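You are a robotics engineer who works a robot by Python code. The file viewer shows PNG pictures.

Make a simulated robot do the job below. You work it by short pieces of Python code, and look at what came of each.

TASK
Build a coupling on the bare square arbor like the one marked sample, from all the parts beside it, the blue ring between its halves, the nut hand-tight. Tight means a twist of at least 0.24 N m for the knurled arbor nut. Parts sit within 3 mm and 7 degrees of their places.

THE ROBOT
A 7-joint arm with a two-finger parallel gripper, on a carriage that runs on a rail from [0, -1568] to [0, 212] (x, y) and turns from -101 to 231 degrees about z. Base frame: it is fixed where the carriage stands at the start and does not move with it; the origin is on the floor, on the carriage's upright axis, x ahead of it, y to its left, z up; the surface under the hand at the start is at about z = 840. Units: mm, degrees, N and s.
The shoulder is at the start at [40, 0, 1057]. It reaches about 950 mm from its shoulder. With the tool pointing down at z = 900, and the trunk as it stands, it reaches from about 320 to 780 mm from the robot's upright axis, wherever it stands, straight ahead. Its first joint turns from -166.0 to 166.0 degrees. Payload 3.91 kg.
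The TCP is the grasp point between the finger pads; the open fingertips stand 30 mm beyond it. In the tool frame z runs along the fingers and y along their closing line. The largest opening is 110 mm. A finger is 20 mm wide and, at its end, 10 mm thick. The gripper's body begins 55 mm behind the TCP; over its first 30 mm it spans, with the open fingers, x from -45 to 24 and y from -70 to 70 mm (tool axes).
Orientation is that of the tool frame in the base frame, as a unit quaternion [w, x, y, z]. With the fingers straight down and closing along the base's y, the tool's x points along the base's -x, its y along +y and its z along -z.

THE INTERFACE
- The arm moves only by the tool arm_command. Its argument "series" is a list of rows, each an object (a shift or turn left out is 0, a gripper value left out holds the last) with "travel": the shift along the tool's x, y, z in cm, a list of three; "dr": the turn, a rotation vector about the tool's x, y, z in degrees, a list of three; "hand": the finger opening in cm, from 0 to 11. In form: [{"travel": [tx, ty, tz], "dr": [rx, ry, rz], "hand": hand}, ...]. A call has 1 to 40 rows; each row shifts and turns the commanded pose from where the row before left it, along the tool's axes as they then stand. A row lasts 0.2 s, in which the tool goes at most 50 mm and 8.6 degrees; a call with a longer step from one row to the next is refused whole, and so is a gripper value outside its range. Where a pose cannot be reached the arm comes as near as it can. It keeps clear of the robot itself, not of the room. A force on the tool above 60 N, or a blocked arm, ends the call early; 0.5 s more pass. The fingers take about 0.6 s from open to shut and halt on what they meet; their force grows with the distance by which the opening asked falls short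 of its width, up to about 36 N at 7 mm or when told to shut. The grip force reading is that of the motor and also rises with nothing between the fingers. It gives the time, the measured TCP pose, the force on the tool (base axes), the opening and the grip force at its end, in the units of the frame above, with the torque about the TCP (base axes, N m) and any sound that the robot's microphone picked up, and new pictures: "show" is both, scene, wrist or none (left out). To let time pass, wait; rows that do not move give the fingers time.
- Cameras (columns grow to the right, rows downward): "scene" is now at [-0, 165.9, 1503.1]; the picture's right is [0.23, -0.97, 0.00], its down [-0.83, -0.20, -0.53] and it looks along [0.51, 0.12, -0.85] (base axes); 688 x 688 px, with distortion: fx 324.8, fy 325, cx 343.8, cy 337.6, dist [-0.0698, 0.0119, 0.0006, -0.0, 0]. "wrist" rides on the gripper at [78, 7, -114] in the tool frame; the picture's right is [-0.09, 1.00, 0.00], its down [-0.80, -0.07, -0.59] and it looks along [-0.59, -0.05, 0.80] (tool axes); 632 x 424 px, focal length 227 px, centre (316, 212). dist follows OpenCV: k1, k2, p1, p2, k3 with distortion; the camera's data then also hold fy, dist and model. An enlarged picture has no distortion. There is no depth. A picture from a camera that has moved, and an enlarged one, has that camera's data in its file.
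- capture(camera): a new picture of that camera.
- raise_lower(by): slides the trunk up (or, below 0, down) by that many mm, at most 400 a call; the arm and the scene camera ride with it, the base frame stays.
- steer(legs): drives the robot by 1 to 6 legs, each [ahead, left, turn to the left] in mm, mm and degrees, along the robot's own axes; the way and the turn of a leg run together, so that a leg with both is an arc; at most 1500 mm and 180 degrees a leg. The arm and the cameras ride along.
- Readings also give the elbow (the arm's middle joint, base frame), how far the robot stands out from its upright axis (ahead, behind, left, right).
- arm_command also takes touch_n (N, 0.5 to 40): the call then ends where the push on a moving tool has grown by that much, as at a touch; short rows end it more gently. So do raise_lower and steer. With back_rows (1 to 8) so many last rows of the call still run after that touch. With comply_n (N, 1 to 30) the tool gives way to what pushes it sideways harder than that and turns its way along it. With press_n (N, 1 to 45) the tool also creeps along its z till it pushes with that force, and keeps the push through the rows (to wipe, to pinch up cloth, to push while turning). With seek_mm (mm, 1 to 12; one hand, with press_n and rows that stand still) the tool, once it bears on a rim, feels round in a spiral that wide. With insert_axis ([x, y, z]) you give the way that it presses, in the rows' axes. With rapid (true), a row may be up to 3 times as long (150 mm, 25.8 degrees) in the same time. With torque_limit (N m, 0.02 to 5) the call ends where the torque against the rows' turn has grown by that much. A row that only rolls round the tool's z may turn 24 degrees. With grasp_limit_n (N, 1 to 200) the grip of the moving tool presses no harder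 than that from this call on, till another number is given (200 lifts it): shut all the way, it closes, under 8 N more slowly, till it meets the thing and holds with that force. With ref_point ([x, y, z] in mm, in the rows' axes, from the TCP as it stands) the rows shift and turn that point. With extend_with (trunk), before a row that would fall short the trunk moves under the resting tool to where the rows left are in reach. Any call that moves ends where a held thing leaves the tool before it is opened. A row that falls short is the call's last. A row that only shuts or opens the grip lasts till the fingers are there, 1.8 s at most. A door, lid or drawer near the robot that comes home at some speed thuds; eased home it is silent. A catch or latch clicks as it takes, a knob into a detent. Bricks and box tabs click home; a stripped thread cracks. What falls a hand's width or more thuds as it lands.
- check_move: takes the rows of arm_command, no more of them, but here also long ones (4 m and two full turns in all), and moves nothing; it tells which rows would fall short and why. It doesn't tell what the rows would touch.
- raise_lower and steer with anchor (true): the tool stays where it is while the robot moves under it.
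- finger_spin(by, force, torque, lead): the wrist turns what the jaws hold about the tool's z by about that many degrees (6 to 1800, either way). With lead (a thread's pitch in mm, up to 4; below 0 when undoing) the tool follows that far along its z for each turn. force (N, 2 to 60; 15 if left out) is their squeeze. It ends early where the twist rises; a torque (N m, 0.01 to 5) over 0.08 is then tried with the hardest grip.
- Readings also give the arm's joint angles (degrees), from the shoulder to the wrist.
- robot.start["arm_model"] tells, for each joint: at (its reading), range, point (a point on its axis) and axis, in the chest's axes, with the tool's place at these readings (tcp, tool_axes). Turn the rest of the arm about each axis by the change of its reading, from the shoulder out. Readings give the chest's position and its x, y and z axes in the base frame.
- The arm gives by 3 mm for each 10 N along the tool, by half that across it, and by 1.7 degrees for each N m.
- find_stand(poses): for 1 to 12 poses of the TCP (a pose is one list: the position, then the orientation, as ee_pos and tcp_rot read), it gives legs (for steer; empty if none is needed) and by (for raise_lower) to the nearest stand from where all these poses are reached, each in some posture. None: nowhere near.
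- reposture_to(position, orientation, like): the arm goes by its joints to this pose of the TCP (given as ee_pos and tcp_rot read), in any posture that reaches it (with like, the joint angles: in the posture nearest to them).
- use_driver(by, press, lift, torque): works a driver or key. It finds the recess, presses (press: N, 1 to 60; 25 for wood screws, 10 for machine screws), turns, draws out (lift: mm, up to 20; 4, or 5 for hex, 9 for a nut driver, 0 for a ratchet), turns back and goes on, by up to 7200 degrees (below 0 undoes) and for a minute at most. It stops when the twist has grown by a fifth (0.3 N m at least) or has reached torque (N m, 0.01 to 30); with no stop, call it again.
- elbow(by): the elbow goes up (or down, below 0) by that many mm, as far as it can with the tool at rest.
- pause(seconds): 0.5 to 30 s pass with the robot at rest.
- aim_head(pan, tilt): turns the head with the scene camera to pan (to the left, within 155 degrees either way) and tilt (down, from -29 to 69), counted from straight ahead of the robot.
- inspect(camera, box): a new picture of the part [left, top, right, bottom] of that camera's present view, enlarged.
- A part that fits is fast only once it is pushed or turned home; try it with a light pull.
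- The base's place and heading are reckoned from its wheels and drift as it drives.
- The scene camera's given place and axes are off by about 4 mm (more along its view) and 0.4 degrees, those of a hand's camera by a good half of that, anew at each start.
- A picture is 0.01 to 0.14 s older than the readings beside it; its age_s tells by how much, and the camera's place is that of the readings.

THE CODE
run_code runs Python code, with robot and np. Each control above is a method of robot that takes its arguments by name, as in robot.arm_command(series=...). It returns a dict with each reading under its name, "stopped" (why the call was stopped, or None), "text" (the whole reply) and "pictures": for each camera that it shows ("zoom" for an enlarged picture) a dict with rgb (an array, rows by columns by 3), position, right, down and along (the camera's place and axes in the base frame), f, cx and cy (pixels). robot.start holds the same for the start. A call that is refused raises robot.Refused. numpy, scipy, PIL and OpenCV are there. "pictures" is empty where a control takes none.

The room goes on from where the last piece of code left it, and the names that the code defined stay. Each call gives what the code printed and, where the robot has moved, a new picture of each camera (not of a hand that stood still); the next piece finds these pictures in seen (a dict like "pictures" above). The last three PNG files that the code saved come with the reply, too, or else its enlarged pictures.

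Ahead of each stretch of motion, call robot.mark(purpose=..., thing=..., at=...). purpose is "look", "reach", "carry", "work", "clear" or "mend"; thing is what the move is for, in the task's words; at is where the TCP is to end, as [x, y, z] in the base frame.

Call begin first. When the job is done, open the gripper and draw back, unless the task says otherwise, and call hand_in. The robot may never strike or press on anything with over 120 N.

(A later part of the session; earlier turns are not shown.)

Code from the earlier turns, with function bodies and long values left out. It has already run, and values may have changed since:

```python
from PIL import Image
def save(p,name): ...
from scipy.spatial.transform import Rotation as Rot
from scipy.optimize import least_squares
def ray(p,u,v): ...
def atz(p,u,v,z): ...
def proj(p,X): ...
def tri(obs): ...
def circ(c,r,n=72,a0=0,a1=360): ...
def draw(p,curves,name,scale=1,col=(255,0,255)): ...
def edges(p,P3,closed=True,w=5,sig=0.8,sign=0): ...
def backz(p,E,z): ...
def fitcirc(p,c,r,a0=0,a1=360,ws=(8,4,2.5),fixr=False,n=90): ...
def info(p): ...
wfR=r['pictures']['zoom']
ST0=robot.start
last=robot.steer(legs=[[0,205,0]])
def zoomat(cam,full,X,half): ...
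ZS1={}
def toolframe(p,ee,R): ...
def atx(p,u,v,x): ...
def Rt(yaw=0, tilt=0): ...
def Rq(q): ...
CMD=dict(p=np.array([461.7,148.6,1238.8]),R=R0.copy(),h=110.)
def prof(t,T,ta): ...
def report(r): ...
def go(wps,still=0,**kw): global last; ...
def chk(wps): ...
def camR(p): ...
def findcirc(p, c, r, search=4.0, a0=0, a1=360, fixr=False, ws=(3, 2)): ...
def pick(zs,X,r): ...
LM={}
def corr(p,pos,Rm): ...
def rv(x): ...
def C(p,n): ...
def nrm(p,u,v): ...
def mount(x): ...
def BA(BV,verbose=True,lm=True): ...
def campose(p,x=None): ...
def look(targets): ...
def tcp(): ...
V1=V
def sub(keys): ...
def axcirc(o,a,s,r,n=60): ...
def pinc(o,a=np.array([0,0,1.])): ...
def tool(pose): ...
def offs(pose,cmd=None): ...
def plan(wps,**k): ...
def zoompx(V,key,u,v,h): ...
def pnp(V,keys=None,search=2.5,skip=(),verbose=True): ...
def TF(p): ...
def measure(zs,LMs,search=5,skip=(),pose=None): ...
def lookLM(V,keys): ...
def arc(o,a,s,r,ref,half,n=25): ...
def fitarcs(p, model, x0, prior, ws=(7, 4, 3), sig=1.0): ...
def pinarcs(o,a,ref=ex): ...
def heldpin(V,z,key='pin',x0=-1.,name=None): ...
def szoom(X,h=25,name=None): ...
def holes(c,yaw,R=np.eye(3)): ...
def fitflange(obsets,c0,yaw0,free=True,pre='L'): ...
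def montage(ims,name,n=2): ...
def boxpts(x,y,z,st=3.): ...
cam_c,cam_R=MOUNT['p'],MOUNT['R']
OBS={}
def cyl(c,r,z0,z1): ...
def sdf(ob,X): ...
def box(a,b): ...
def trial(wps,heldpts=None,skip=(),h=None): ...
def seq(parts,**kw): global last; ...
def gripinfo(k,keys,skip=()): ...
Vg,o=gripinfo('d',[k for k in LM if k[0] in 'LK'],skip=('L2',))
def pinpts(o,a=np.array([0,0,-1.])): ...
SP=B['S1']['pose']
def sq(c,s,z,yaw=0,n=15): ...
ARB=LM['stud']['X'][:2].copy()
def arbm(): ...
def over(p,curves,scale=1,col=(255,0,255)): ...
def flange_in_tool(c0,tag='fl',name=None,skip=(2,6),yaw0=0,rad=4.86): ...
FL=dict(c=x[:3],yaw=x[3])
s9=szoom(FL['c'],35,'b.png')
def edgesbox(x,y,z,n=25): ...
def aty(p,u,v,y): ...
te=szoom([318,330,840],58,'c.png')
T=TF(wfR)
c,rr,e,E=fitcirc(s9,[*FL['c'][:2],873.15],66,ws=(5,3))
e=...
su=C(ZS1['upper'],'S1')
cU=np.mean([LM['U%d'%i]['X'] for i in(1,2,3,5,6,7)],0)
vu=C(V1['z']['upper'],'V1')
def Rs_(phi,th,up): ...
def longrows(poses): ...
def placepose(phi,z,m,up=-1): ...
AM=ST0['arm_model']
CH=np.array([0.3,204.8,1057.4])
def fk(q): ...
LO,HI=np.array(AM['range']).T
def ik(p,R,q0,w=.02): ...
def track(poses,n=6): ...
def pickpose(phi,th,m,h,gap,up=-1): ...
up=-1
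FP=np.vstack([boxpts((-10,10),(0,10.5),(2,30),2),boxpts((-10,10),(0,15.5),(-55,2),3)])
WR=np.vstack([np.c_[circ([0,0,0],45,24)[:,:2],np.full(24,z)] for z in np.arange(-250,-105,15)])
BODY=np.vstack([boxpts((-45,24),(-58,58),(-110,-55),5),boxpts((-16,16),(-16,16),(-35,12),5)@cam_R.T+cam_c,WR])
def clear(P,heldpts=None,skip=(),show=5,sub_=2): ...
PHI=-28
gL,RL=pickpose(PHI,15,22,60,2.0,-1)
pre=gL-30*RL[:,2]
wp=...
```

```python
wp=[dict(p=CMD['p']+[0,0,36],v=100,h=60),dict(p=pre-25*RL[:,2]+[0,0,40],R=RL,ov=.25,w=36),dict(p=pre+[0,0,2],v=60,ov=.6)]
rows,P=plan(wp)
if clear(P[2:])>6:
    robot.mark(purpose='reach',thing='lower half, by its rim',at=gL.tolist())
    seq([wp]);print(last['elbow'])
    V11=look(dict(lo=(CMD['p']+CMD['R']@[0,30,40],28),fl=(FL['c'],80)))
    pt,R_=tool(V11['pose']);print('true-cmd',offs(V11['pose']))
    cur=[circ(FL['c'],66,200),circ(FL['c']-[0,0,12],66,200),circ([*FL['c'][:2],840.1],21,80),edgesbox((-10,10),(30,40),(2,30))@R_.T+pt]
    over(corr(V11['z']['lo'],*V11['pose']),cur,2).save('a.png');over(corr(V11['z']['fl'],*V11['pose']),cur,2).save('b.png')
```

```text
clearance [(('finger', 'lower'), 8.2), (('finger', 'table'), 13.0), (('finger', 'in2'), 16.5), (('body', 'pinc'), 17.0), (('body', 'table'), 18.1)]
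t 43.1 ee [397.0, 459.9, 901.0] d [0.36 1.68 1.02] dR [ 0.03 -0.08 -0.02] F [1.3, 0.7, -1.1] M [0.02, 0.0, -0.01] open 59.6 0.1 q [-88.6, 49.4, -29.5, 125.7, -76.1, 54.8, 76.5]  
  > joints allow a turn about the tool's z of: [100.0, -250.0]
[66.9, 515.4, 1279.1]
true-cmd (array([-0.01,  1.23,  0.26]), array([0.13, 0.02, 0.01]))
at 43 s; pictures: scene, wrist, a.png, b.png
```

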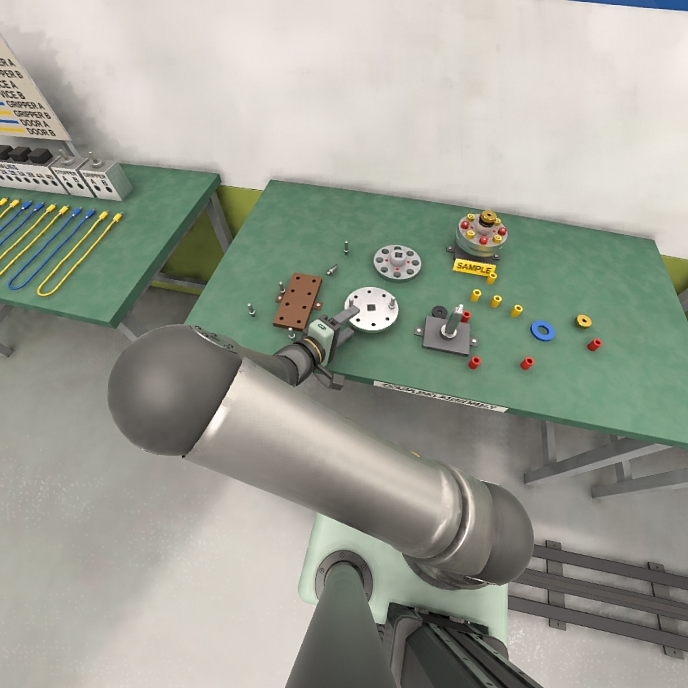

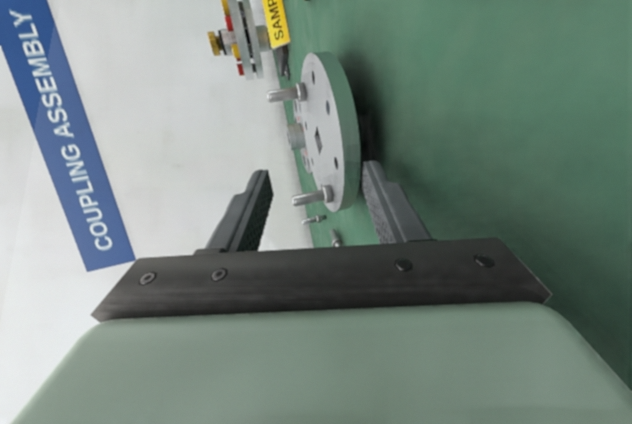

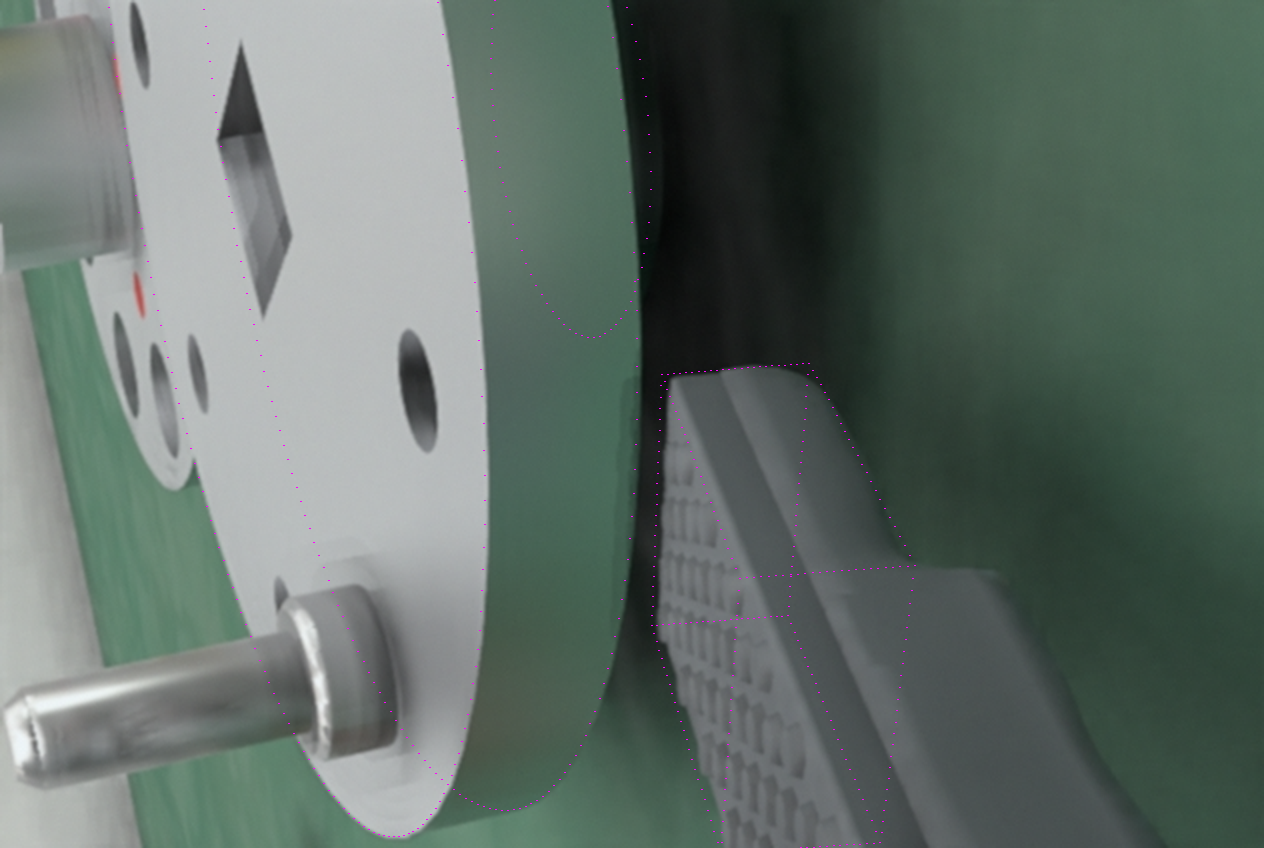

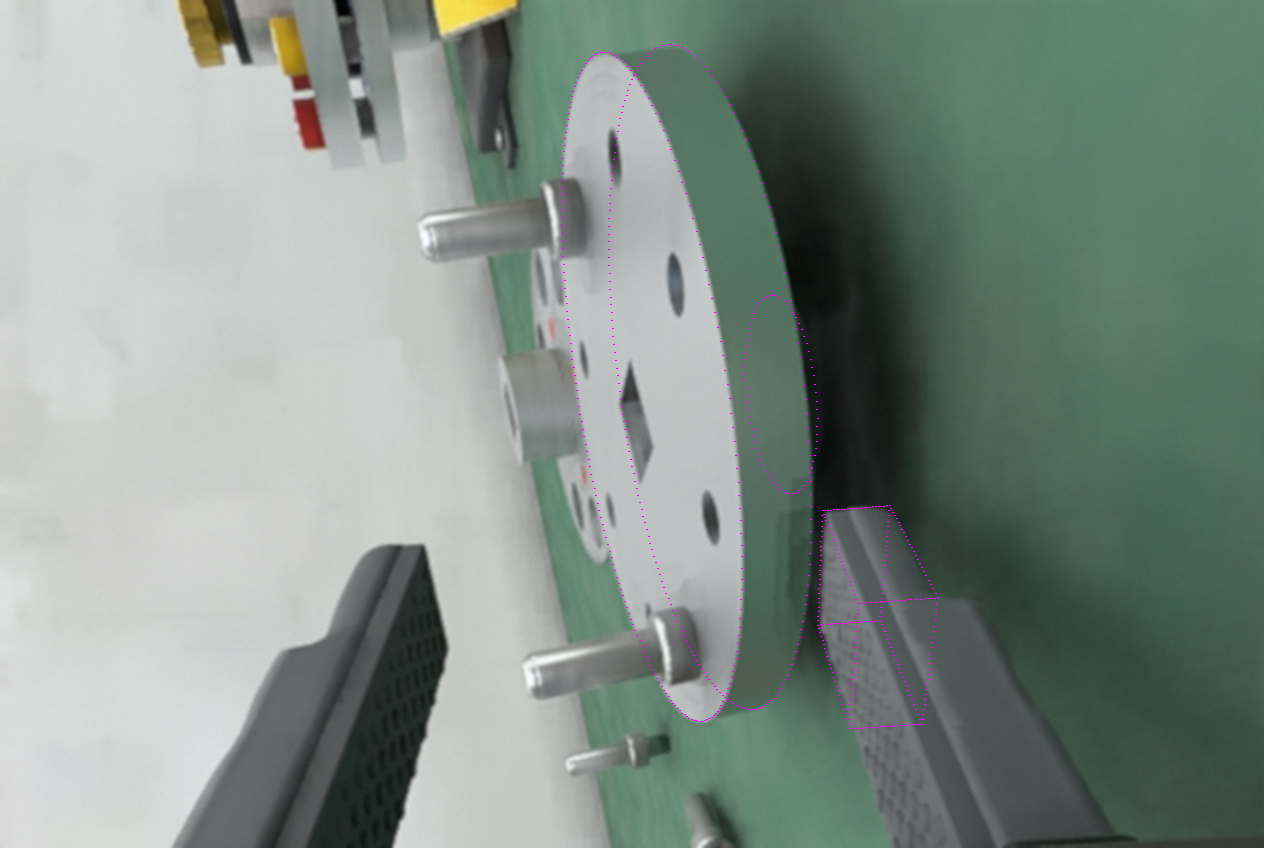

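```python
zoompx(V11,'samp',245,40,45);Image.fromarray(np.rot90(V11['z']['samp']['rgb'],-1)).resize((848,1264),Image.LANCZOS).save('c.png')
tg=gL-[0,0.7,0.7]
seq([[dict(p=tg-24*RL[:,2],v=25,ta=.2),dict(p=tg,v=25,ta=.2,ov=.2)],'s','s'],touch_n=4)
V12=look(dict(lo=(CMD['p']+CMD['R']@[0,30,20],28),fl=(FL['c'],80)))
pt,R_=tool(V12['pose']);print('true-cmd',offs(V12['pose']))
cur=[circ(FL['c'],66,200),circ(FL['c']-[0,0,12],66,200),circ([*FL['c'][:2],840.1],24,80)]
over(corr(V12['z']['lo'],*V12['pose']),cur,2).save('a.png')
szoom(CMD['p'],40,'b.png')
```

```text
t 45.3 ee [423.2, 443.3, 890.3] d [ 0.98 -0.62  0.78] dR [ 0.03 -0.08 -0.02] F [0.6, -0.8, -0.3] M [-0.03, 0.03, 0.02] open 59.6 0.1 q [-85.7, 51.8, -31.1, 125.3, -80.3, 51.9, 79.3]  
  > mean force: [0.22, 0.09, 0.21]
  > joints allow a turn about the tool's z of: [100.0, -250.0]
true-cmd (array([1.47, 0.92, 0.92]), array([ 0.14,  0.1 , -0.  ]))
at 45 s; pictures: scene, wrist, c.png, a.png, b.png
```

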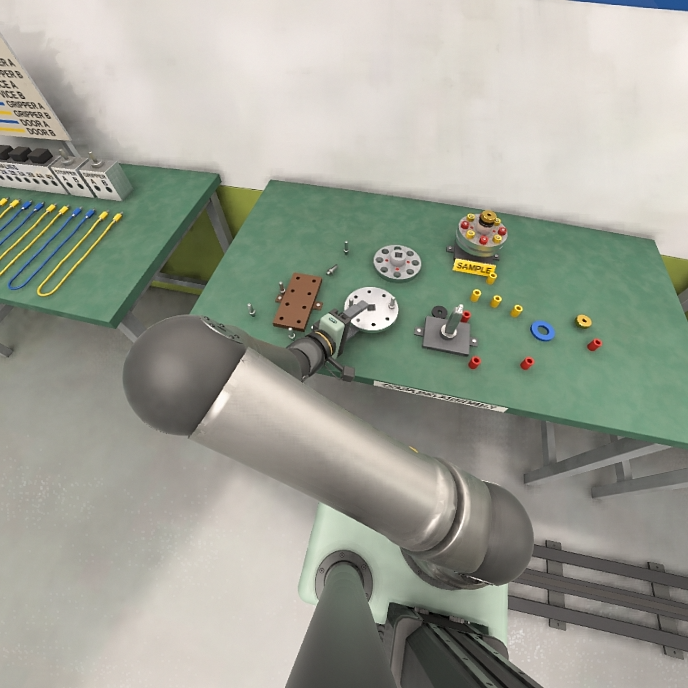

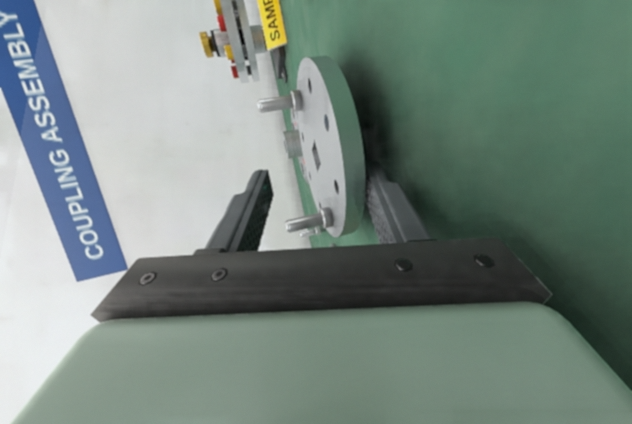

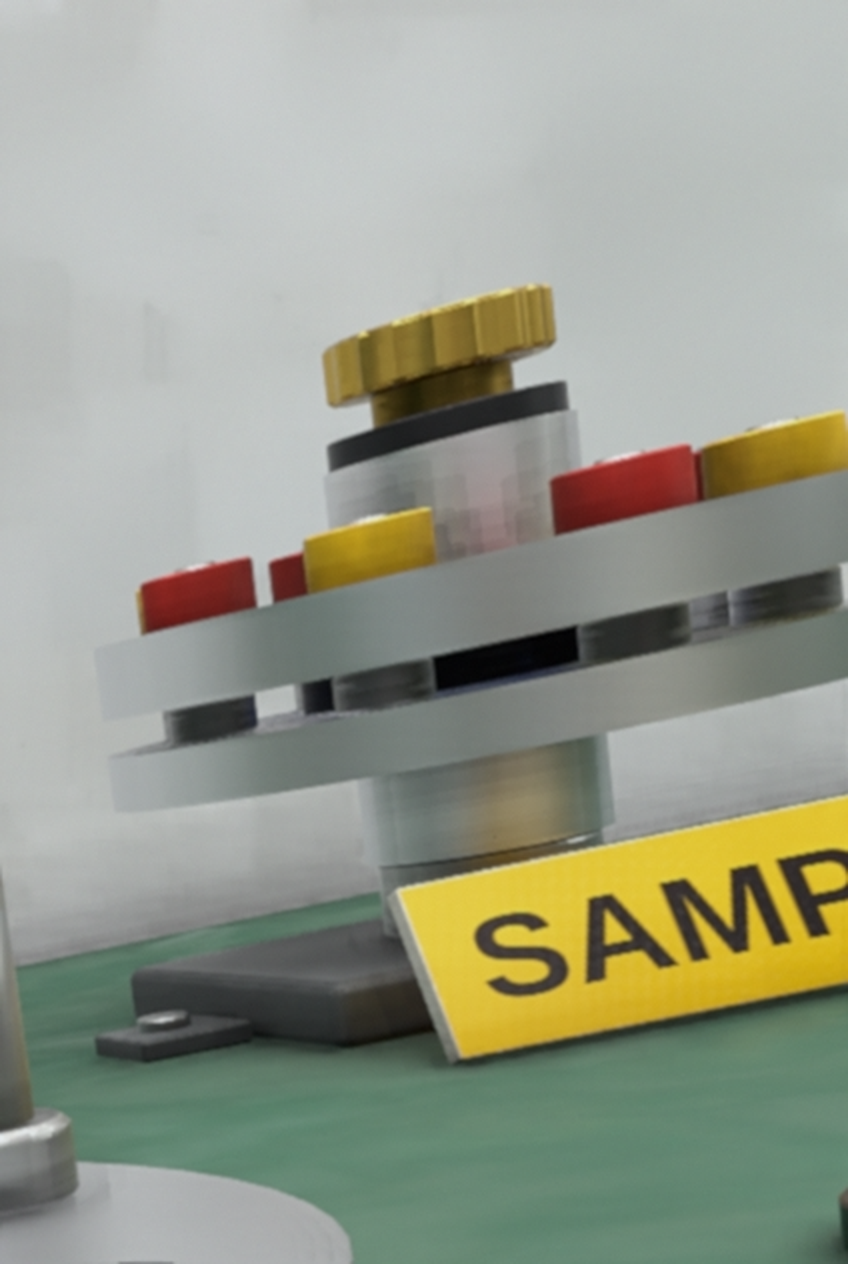

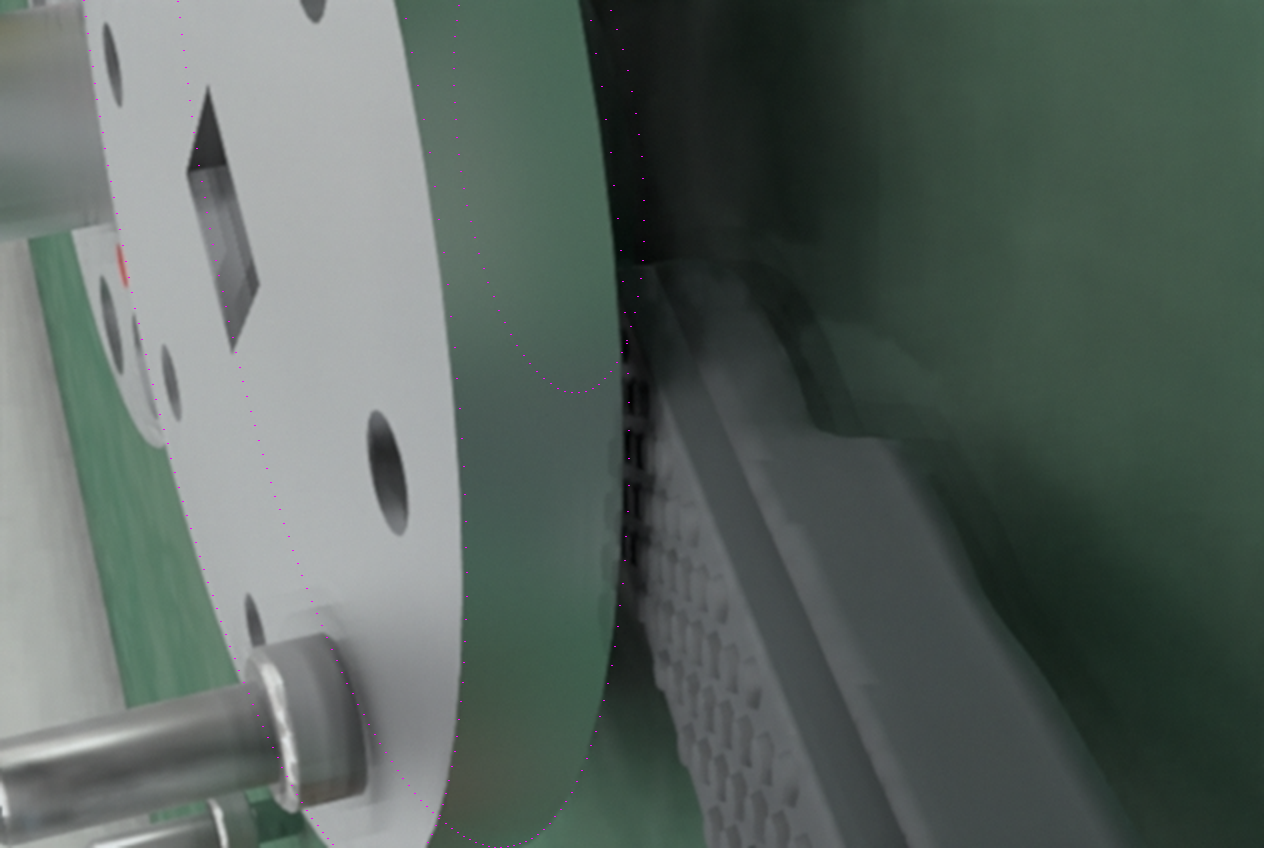

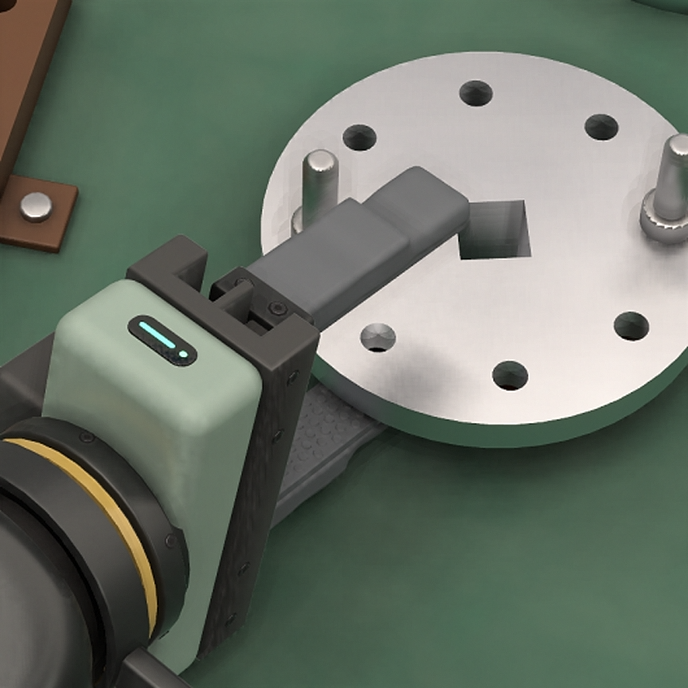

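```python
seq([53,46,39,32,25,19,14,0,'s'])
if 8<last['opening']<14.5 and not last['stopped']:
    robot.mark(purpose='carry',thing='lower half',at=placepose(PHI-16.15,902,22)[0].tolist())
    seq([[dict(p=CMD['p']+[0,0,14],v=30,ta=.4)],'s','s','s'])
V13=look(dict(lo=(CMD['p']+CMD['R']@[0,0,20],28),fl=(CMD['p']+CMD['R']@[0,0,74],80)))
save(V13['z']['lo'],'a.png');save(V13['z']['fl'],'c.png')
s13=szoom(CMD['p']+CMD['R']@[0,0,70],40,'b.png')
```

```text
t 48.7 ee [423.2, 443.4, 890.2] d [ 0.98 -0.52  0.68] dR [-0.03 -0.3  -0.03] F [0.7, -0.3, 1.8] M [-0.12, -0.14, -0.02] open 11.8 35.5 q [-85.8, 52.0, -31.1, 125.2, -80.3, 52.1, 79.4]  
  > mean force: [0.06, 0.1, -0.55]
  > joints allow a turn about the tool's z of: [100.0, -250.0]
t 50.4 ee [422.8, 444.0, 904.8] d [0.58 0.08 1.28] dR [0.03 0.08 0.17] F [-0.1, -0.9, -4.4] M [0.19, 0.33, 0.02] open 11.8 36.4 q [-86.0, 49.6, -31.6, 126.0, -80.3, 52.4, 77.5]  
  > mean force: [0.16, -0.05, -5.23]
  > joints allow a turn about the tool's z of: [100.0, -250.0]
at 50 s; pictures: scene, wrist, a.png, c.png, b.png
```

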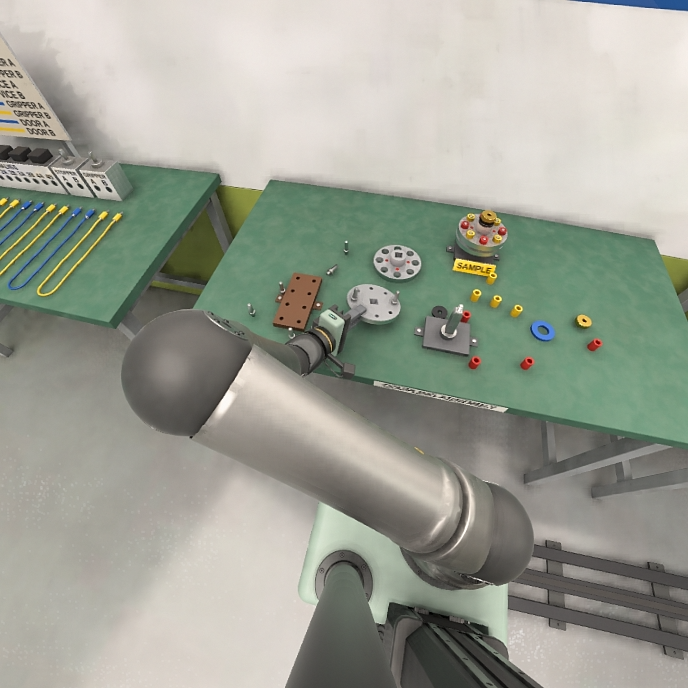

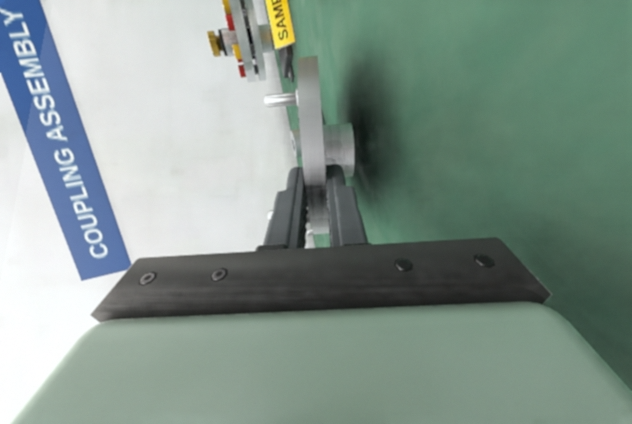

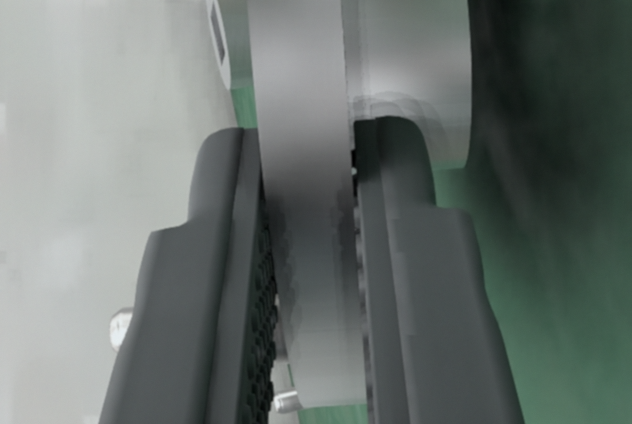

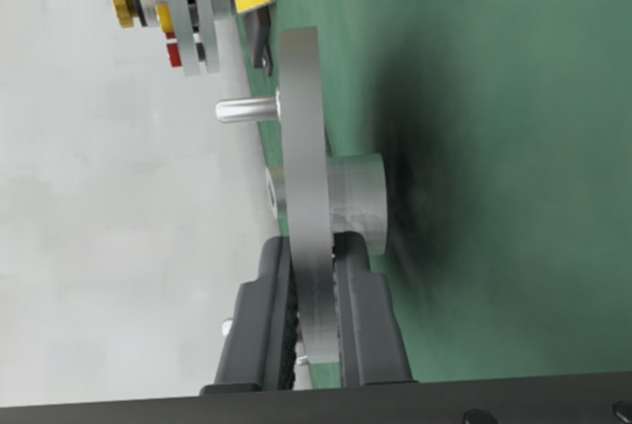

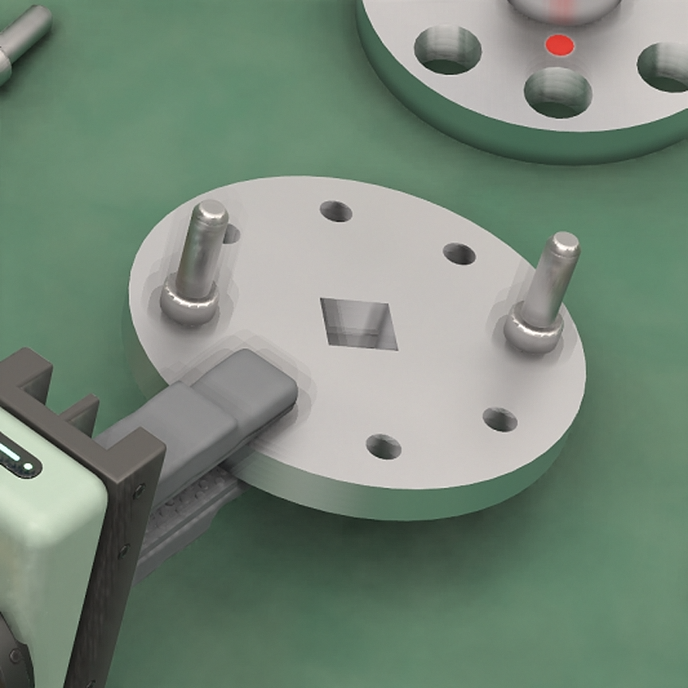

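```python
for k in('lower','lhub','in2','in6'): OBS.pop(k)
def ycirc(r,y,zc=74,n=48): a=np.linspace(0,2*np.pi,n,endpoint=False);return np.c_[r*np.cos(a),np.full(n,y),zc+r*np.sin(a)]
HF=np.vstack([ycirc(r,y) for r,y in((66,-6),(66,6),(55,6),(44,6),(33,6),(21,16),(21,27),(10,27))])
a,Ra=placepose(PHI-16.15,998,22,-1)
mid=np.array([CMD['p'][0],CMD['p'][1]-20,1004])
wp=[dict(p=mid,R=Rs_(PHI-3,0,-1),v=110,ta=.7),dict(p=a+[0,0,6],R=Ra,v=130,ta=.7,ov=.8),dict(p=a,v=20,ta=.3,ov=.2)]
rows,P=plan(wp);chk(wp)
if clear([(a_,b_,12) for a_,b_,c_ in P],HF)>4:
    seq([wp,'s']);print(last['elbow'])
    V14=look(dict(hub=([*ARB,968],32),fl=([*ARB,985],80)))
    save(V14['z']['hub'],'a.png');save(V14['z']['fl'],'c.png')
    s14=szoom([*ARB,1004],45,'b.png')
```

```text
16 every row is in reach
clearance [(('held', 'stud'), 7.7), (('body', 'colc'), 11.0), (('body', 'pinc'), 11.7), (('held', 'table'), 14.3), (('held', 'arbor'), 21.0)]
t 53.9 ee [408.2, 274.8, 998.5] d [1.3  1.01 0.5 ] dR [-0.03  0.07  0.17] F [-0.6, -0.1, -5.1] M [0.28, 0.29, -0.01] open 11.8 36.1 q [-85.2, 43.8, -44.5, 142.3, -83.8, 61.4, 84.1]  
  > joints allow a turn about the tool's z of: [90.0, -250.0]
[88.0, 483.3, 1310.4]
at 54 s; pictures: scene, wrist, a.png, c.png, b.png
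```

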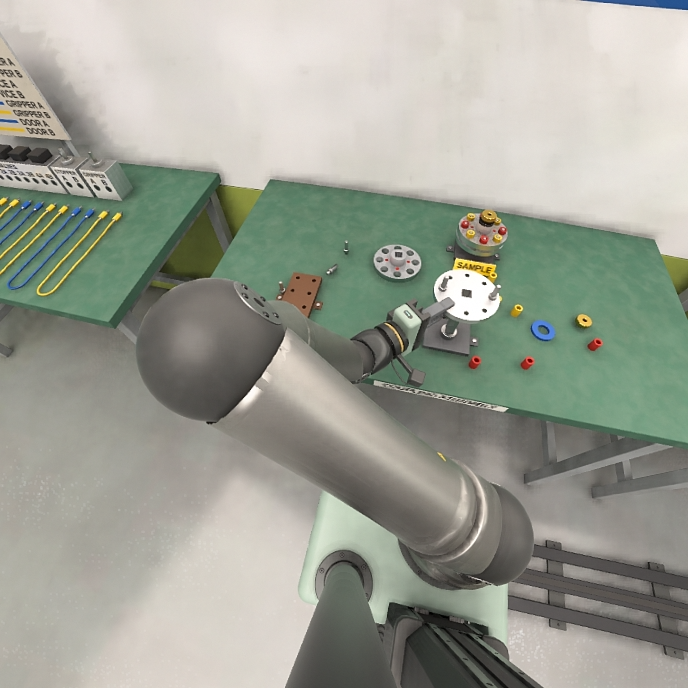

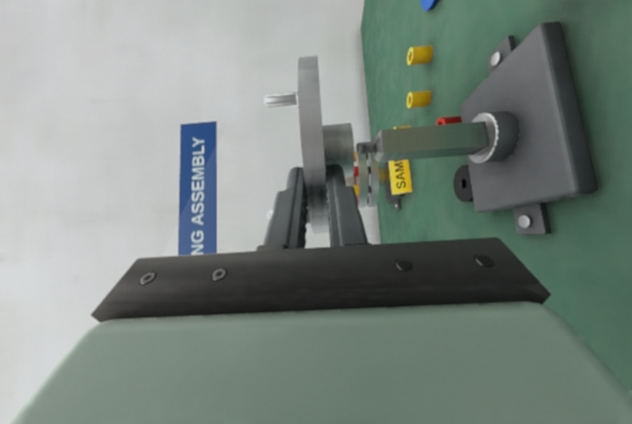

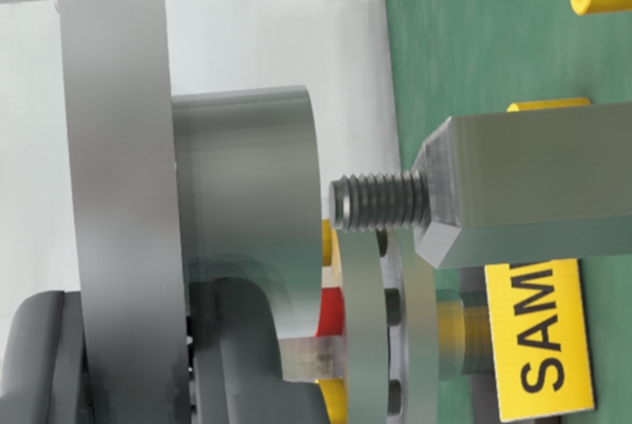

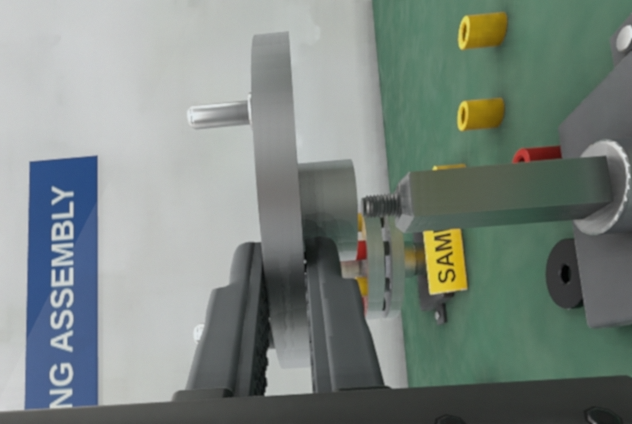

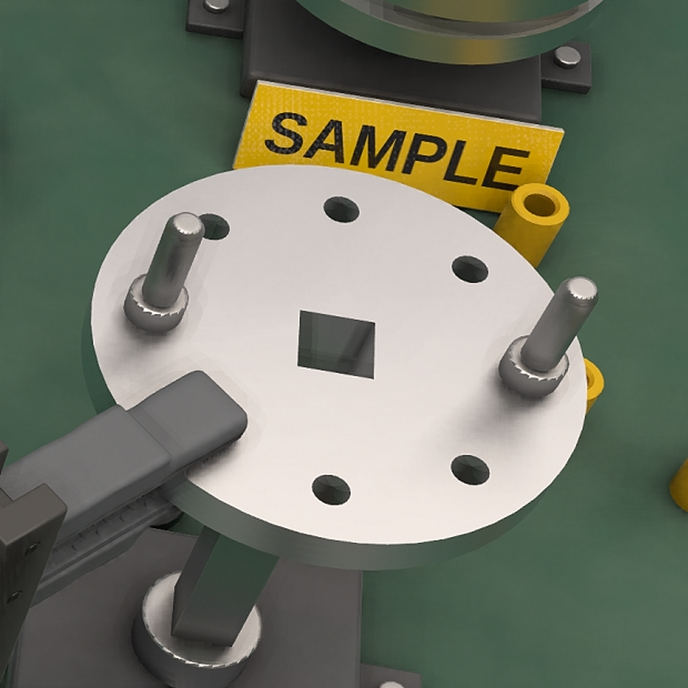

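```python
def scenefit(keys,verbose=True):
    zs={}
    for k in keys:
        if pick(zs,LM[k]['X'],LM[k]['r']+3) is None: zs[k]=szoom(LM[k]['X'],45)
    o=measure(zs,{k:LM[k] for k in keys},2)
    X=np.array([LM[k]['X'] for k in o]);oo=np.array([o[k][0] for k in o]);p0,Rc=SP
    def res(x):
        Y=(X-p0-x[:3])@(rv(x[3:])@Rc);return np.concatenate([((Y[:,:2]/Y[:,2:]-oo)*325/.04).ravel(),x[:3]/.7,x[3:]/.05])
    s=least_squares(res,np.zeros(6),loss='cauchy')
    if verbose: print('scene',dict(zip(o,np.linalg.norm(s.fun[:-6].reshape(-1,2),axis=1).round(1).tolist())),s.x)
    return p0+s.x[:3],rv(s.x[3:])@Rc
SPn=scenefit(['r2','r3','r4','y4','ring','scR','U1','U2','U3','U4','U5','U6','U7','K0','K1'])
sc=corr(s14,*SPn)
o=measure({'a':sc},{'L%d'%i:dict(X=h,r=4.86) for i,h in enumerate(holes([*ARB,1002],0))},4,skip=('L2','L6','L3','L1'));print(list(o))
xs=fitflange([(SPn,o,325)],[*ARB,1002],0)
def flm(x): 
    Rf=rv([x[4],x[5],0]);c=x[:3]
    return [circ([0,0,z],r,n)@Rf.T+c for z,r,n in((0,66,240),(-12,66,240),(-33,21,90),(-12,21,90))]+[sq([0,0],20,0,x[3])@Rf.T+c]
pt,R_=tool(V14['pose']);print(pt,offs(V14['pose']))
wh=corr(V14['z']['hub'],*V14['pose']);wf_=corr(V14['z']['fl'],*V14['pose'])
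over(wh,flm(xs)+arbm(),2).save('a.png');over(wf_,flm(xs)+arbm()+[circ(LM[k]['X'],10.2) for k in('y2','y3','y4')],2).save('c.png');over(sc,flm(xs)+arbm(),2).save('b.png')
```

```text
scene {'r2': 0.6, 'r3': 0.4, 'r4': 0.8, 'y4': 0.3, 'ring': 1.2, 'scR': 0.8, 'U1': 0.2, 'U2': 0.1, 'U3': 0.2, 'U4': 0.2, 'U5': 0.2, 'U6': 0.5, 'U7': 0.3, 'K0': 0.5, 'K1': 0.3} [ 0.29  0.7  -2.49 -0.01  0.01 -0.01]
['L0', 'L4', 'L5', 'L7']
flange [ 460.98  223.01 1003.47    0.21   -0.03    0.03] rms 0.05
[407.41 274.09 997.72] (array([ 0.51,  0.3 , -0.28]), array([0.08, 0.06, 0.1 ]))
at 54 s; pictures: a.png, c.png, b.png
```

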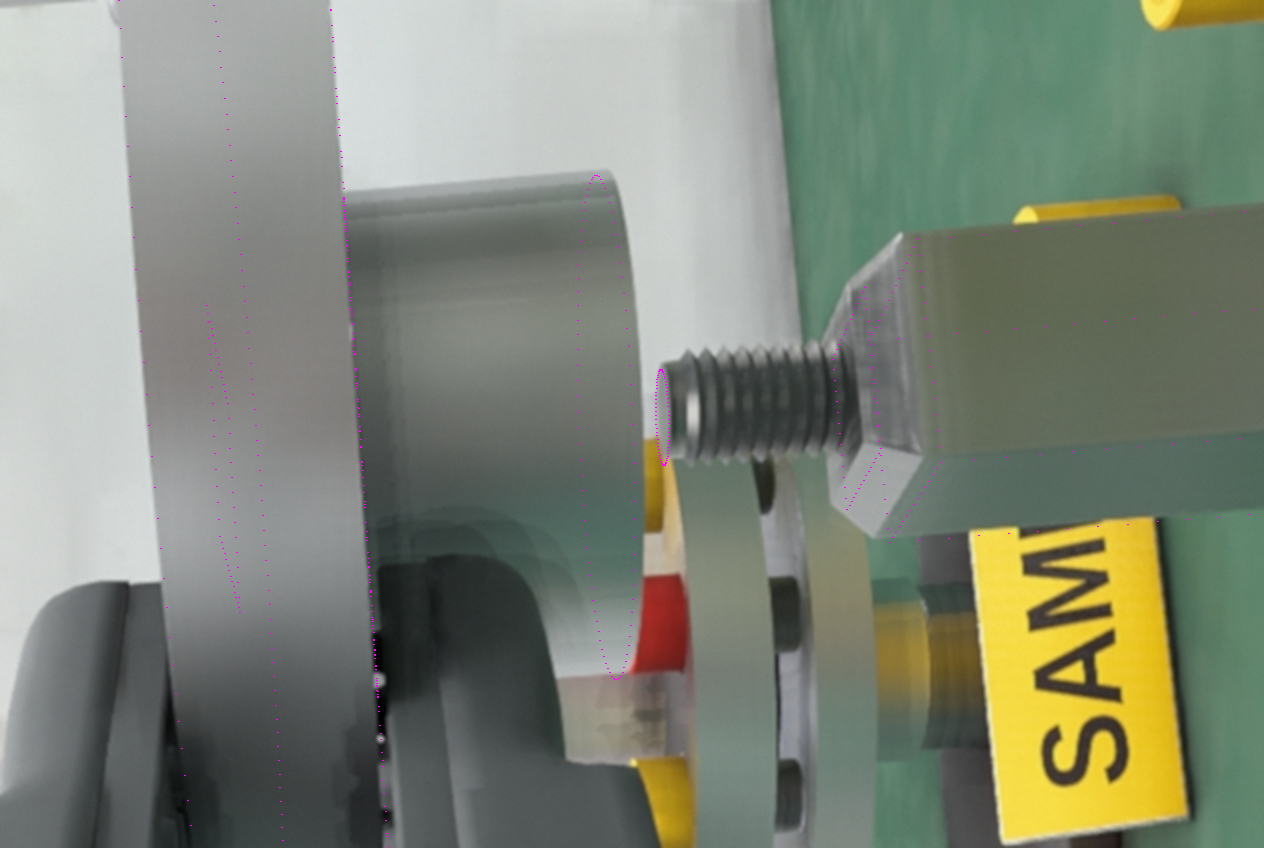

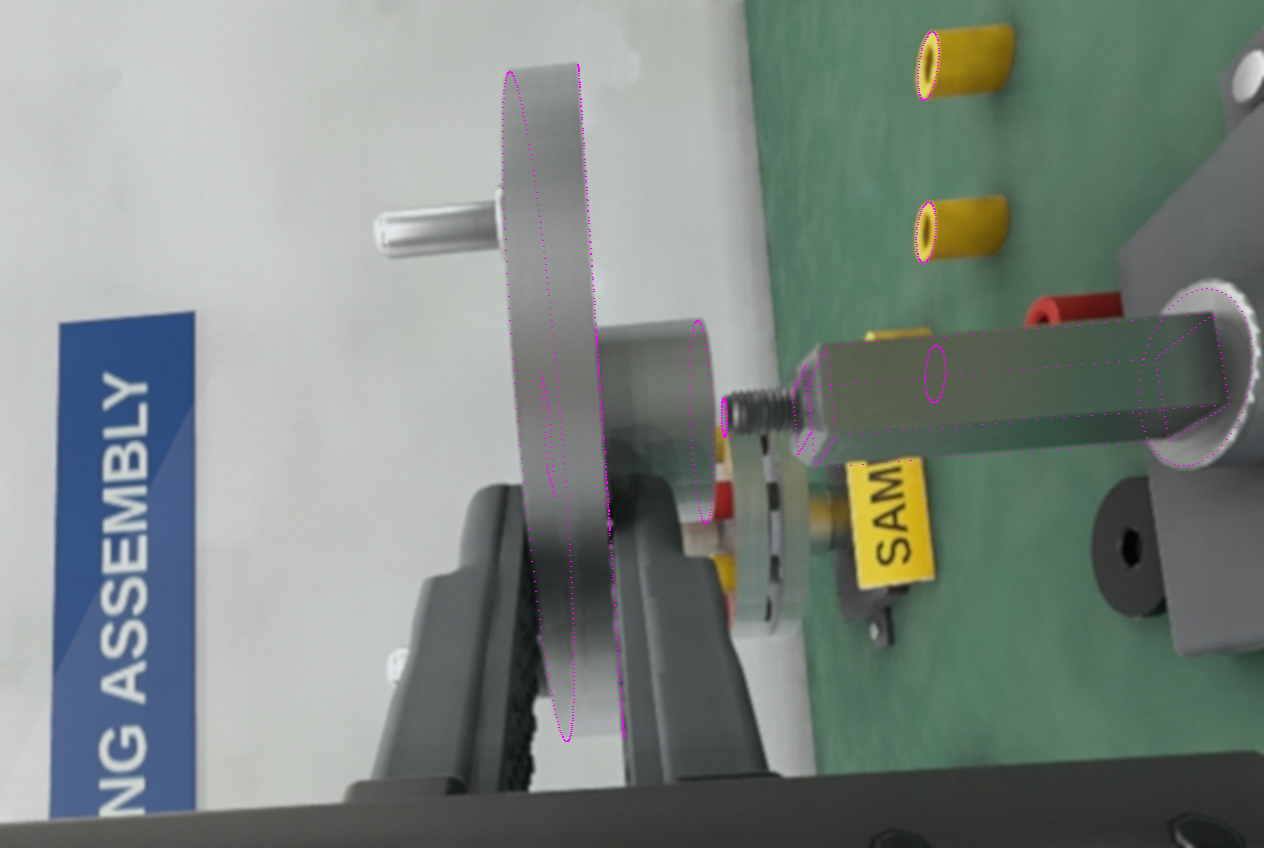

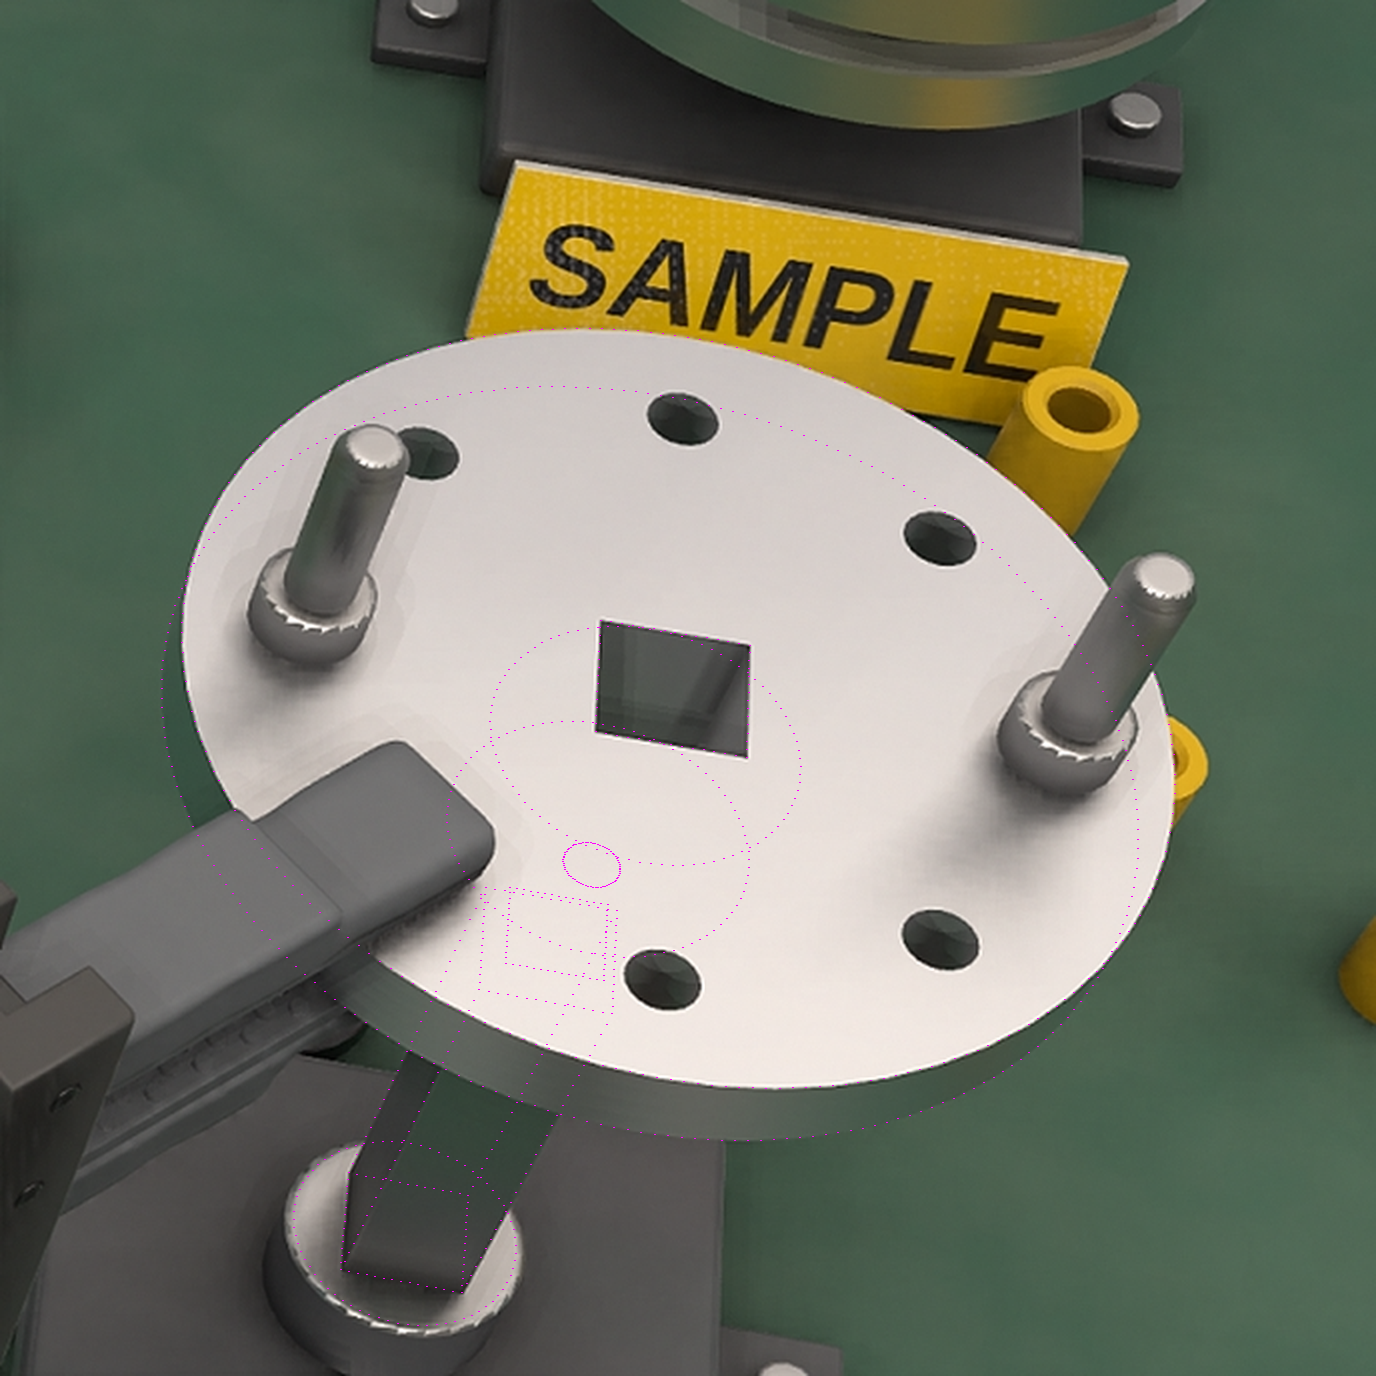

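```python
p1=CMD['p']+[-0.9,-0.7,-12]
wp=[dict(p=p1,v=25,ta=.2),dict(p=p1+[0,0,-85],v=25,ta=.2,ov=.2)]
rows,P=plan(wp);chk(wp);clear([(a_,b_,12) for a_,b_,c_ in P])
seq([wp,'s','s'],touch_n=9)
V15=look(dict(hub=([*ARB,872],32),fl=([*ARB,900],80)))
print(offs(V15['pose']),tool(V15['pose'])[0])
save(V15['z']['hub'],'a.png');s15=szoom([*ARB,904],55,'b.png')
```

```text
21 every row is in reach
clearance [(('body', 'table'), 2.9), (('finger', 'base'), 27.4), (('finger', 'arbor'), 31.0), (('finger', 'table'), 39.4), (('finger', 'stud'), 40.0)]
t 58.7 ee [407.0, 274.7, 901.8] d [1.   1.61 0.8 ] dR [-0.04 -0.11  0.21] F [0.5, 1.1, -6.1] M [0.24, 0.31, 0.01] open 11.8 35.8 q [-79.9, 61.1, -35.2, 137.2, -80.3, 57.8, 96.3]  
  > mean force: [0.09, 0.02, -5.54]
  > joints allow a turn about the tool's z of: [90.0, -270.0]
(array([-0.71,  2.05,  1.  ]), array([-0.01,  0.04,  0.08])) [405.3  275.14 902.  ]
at 59 s; pictures: scene, wrist, a.png, b.png
```

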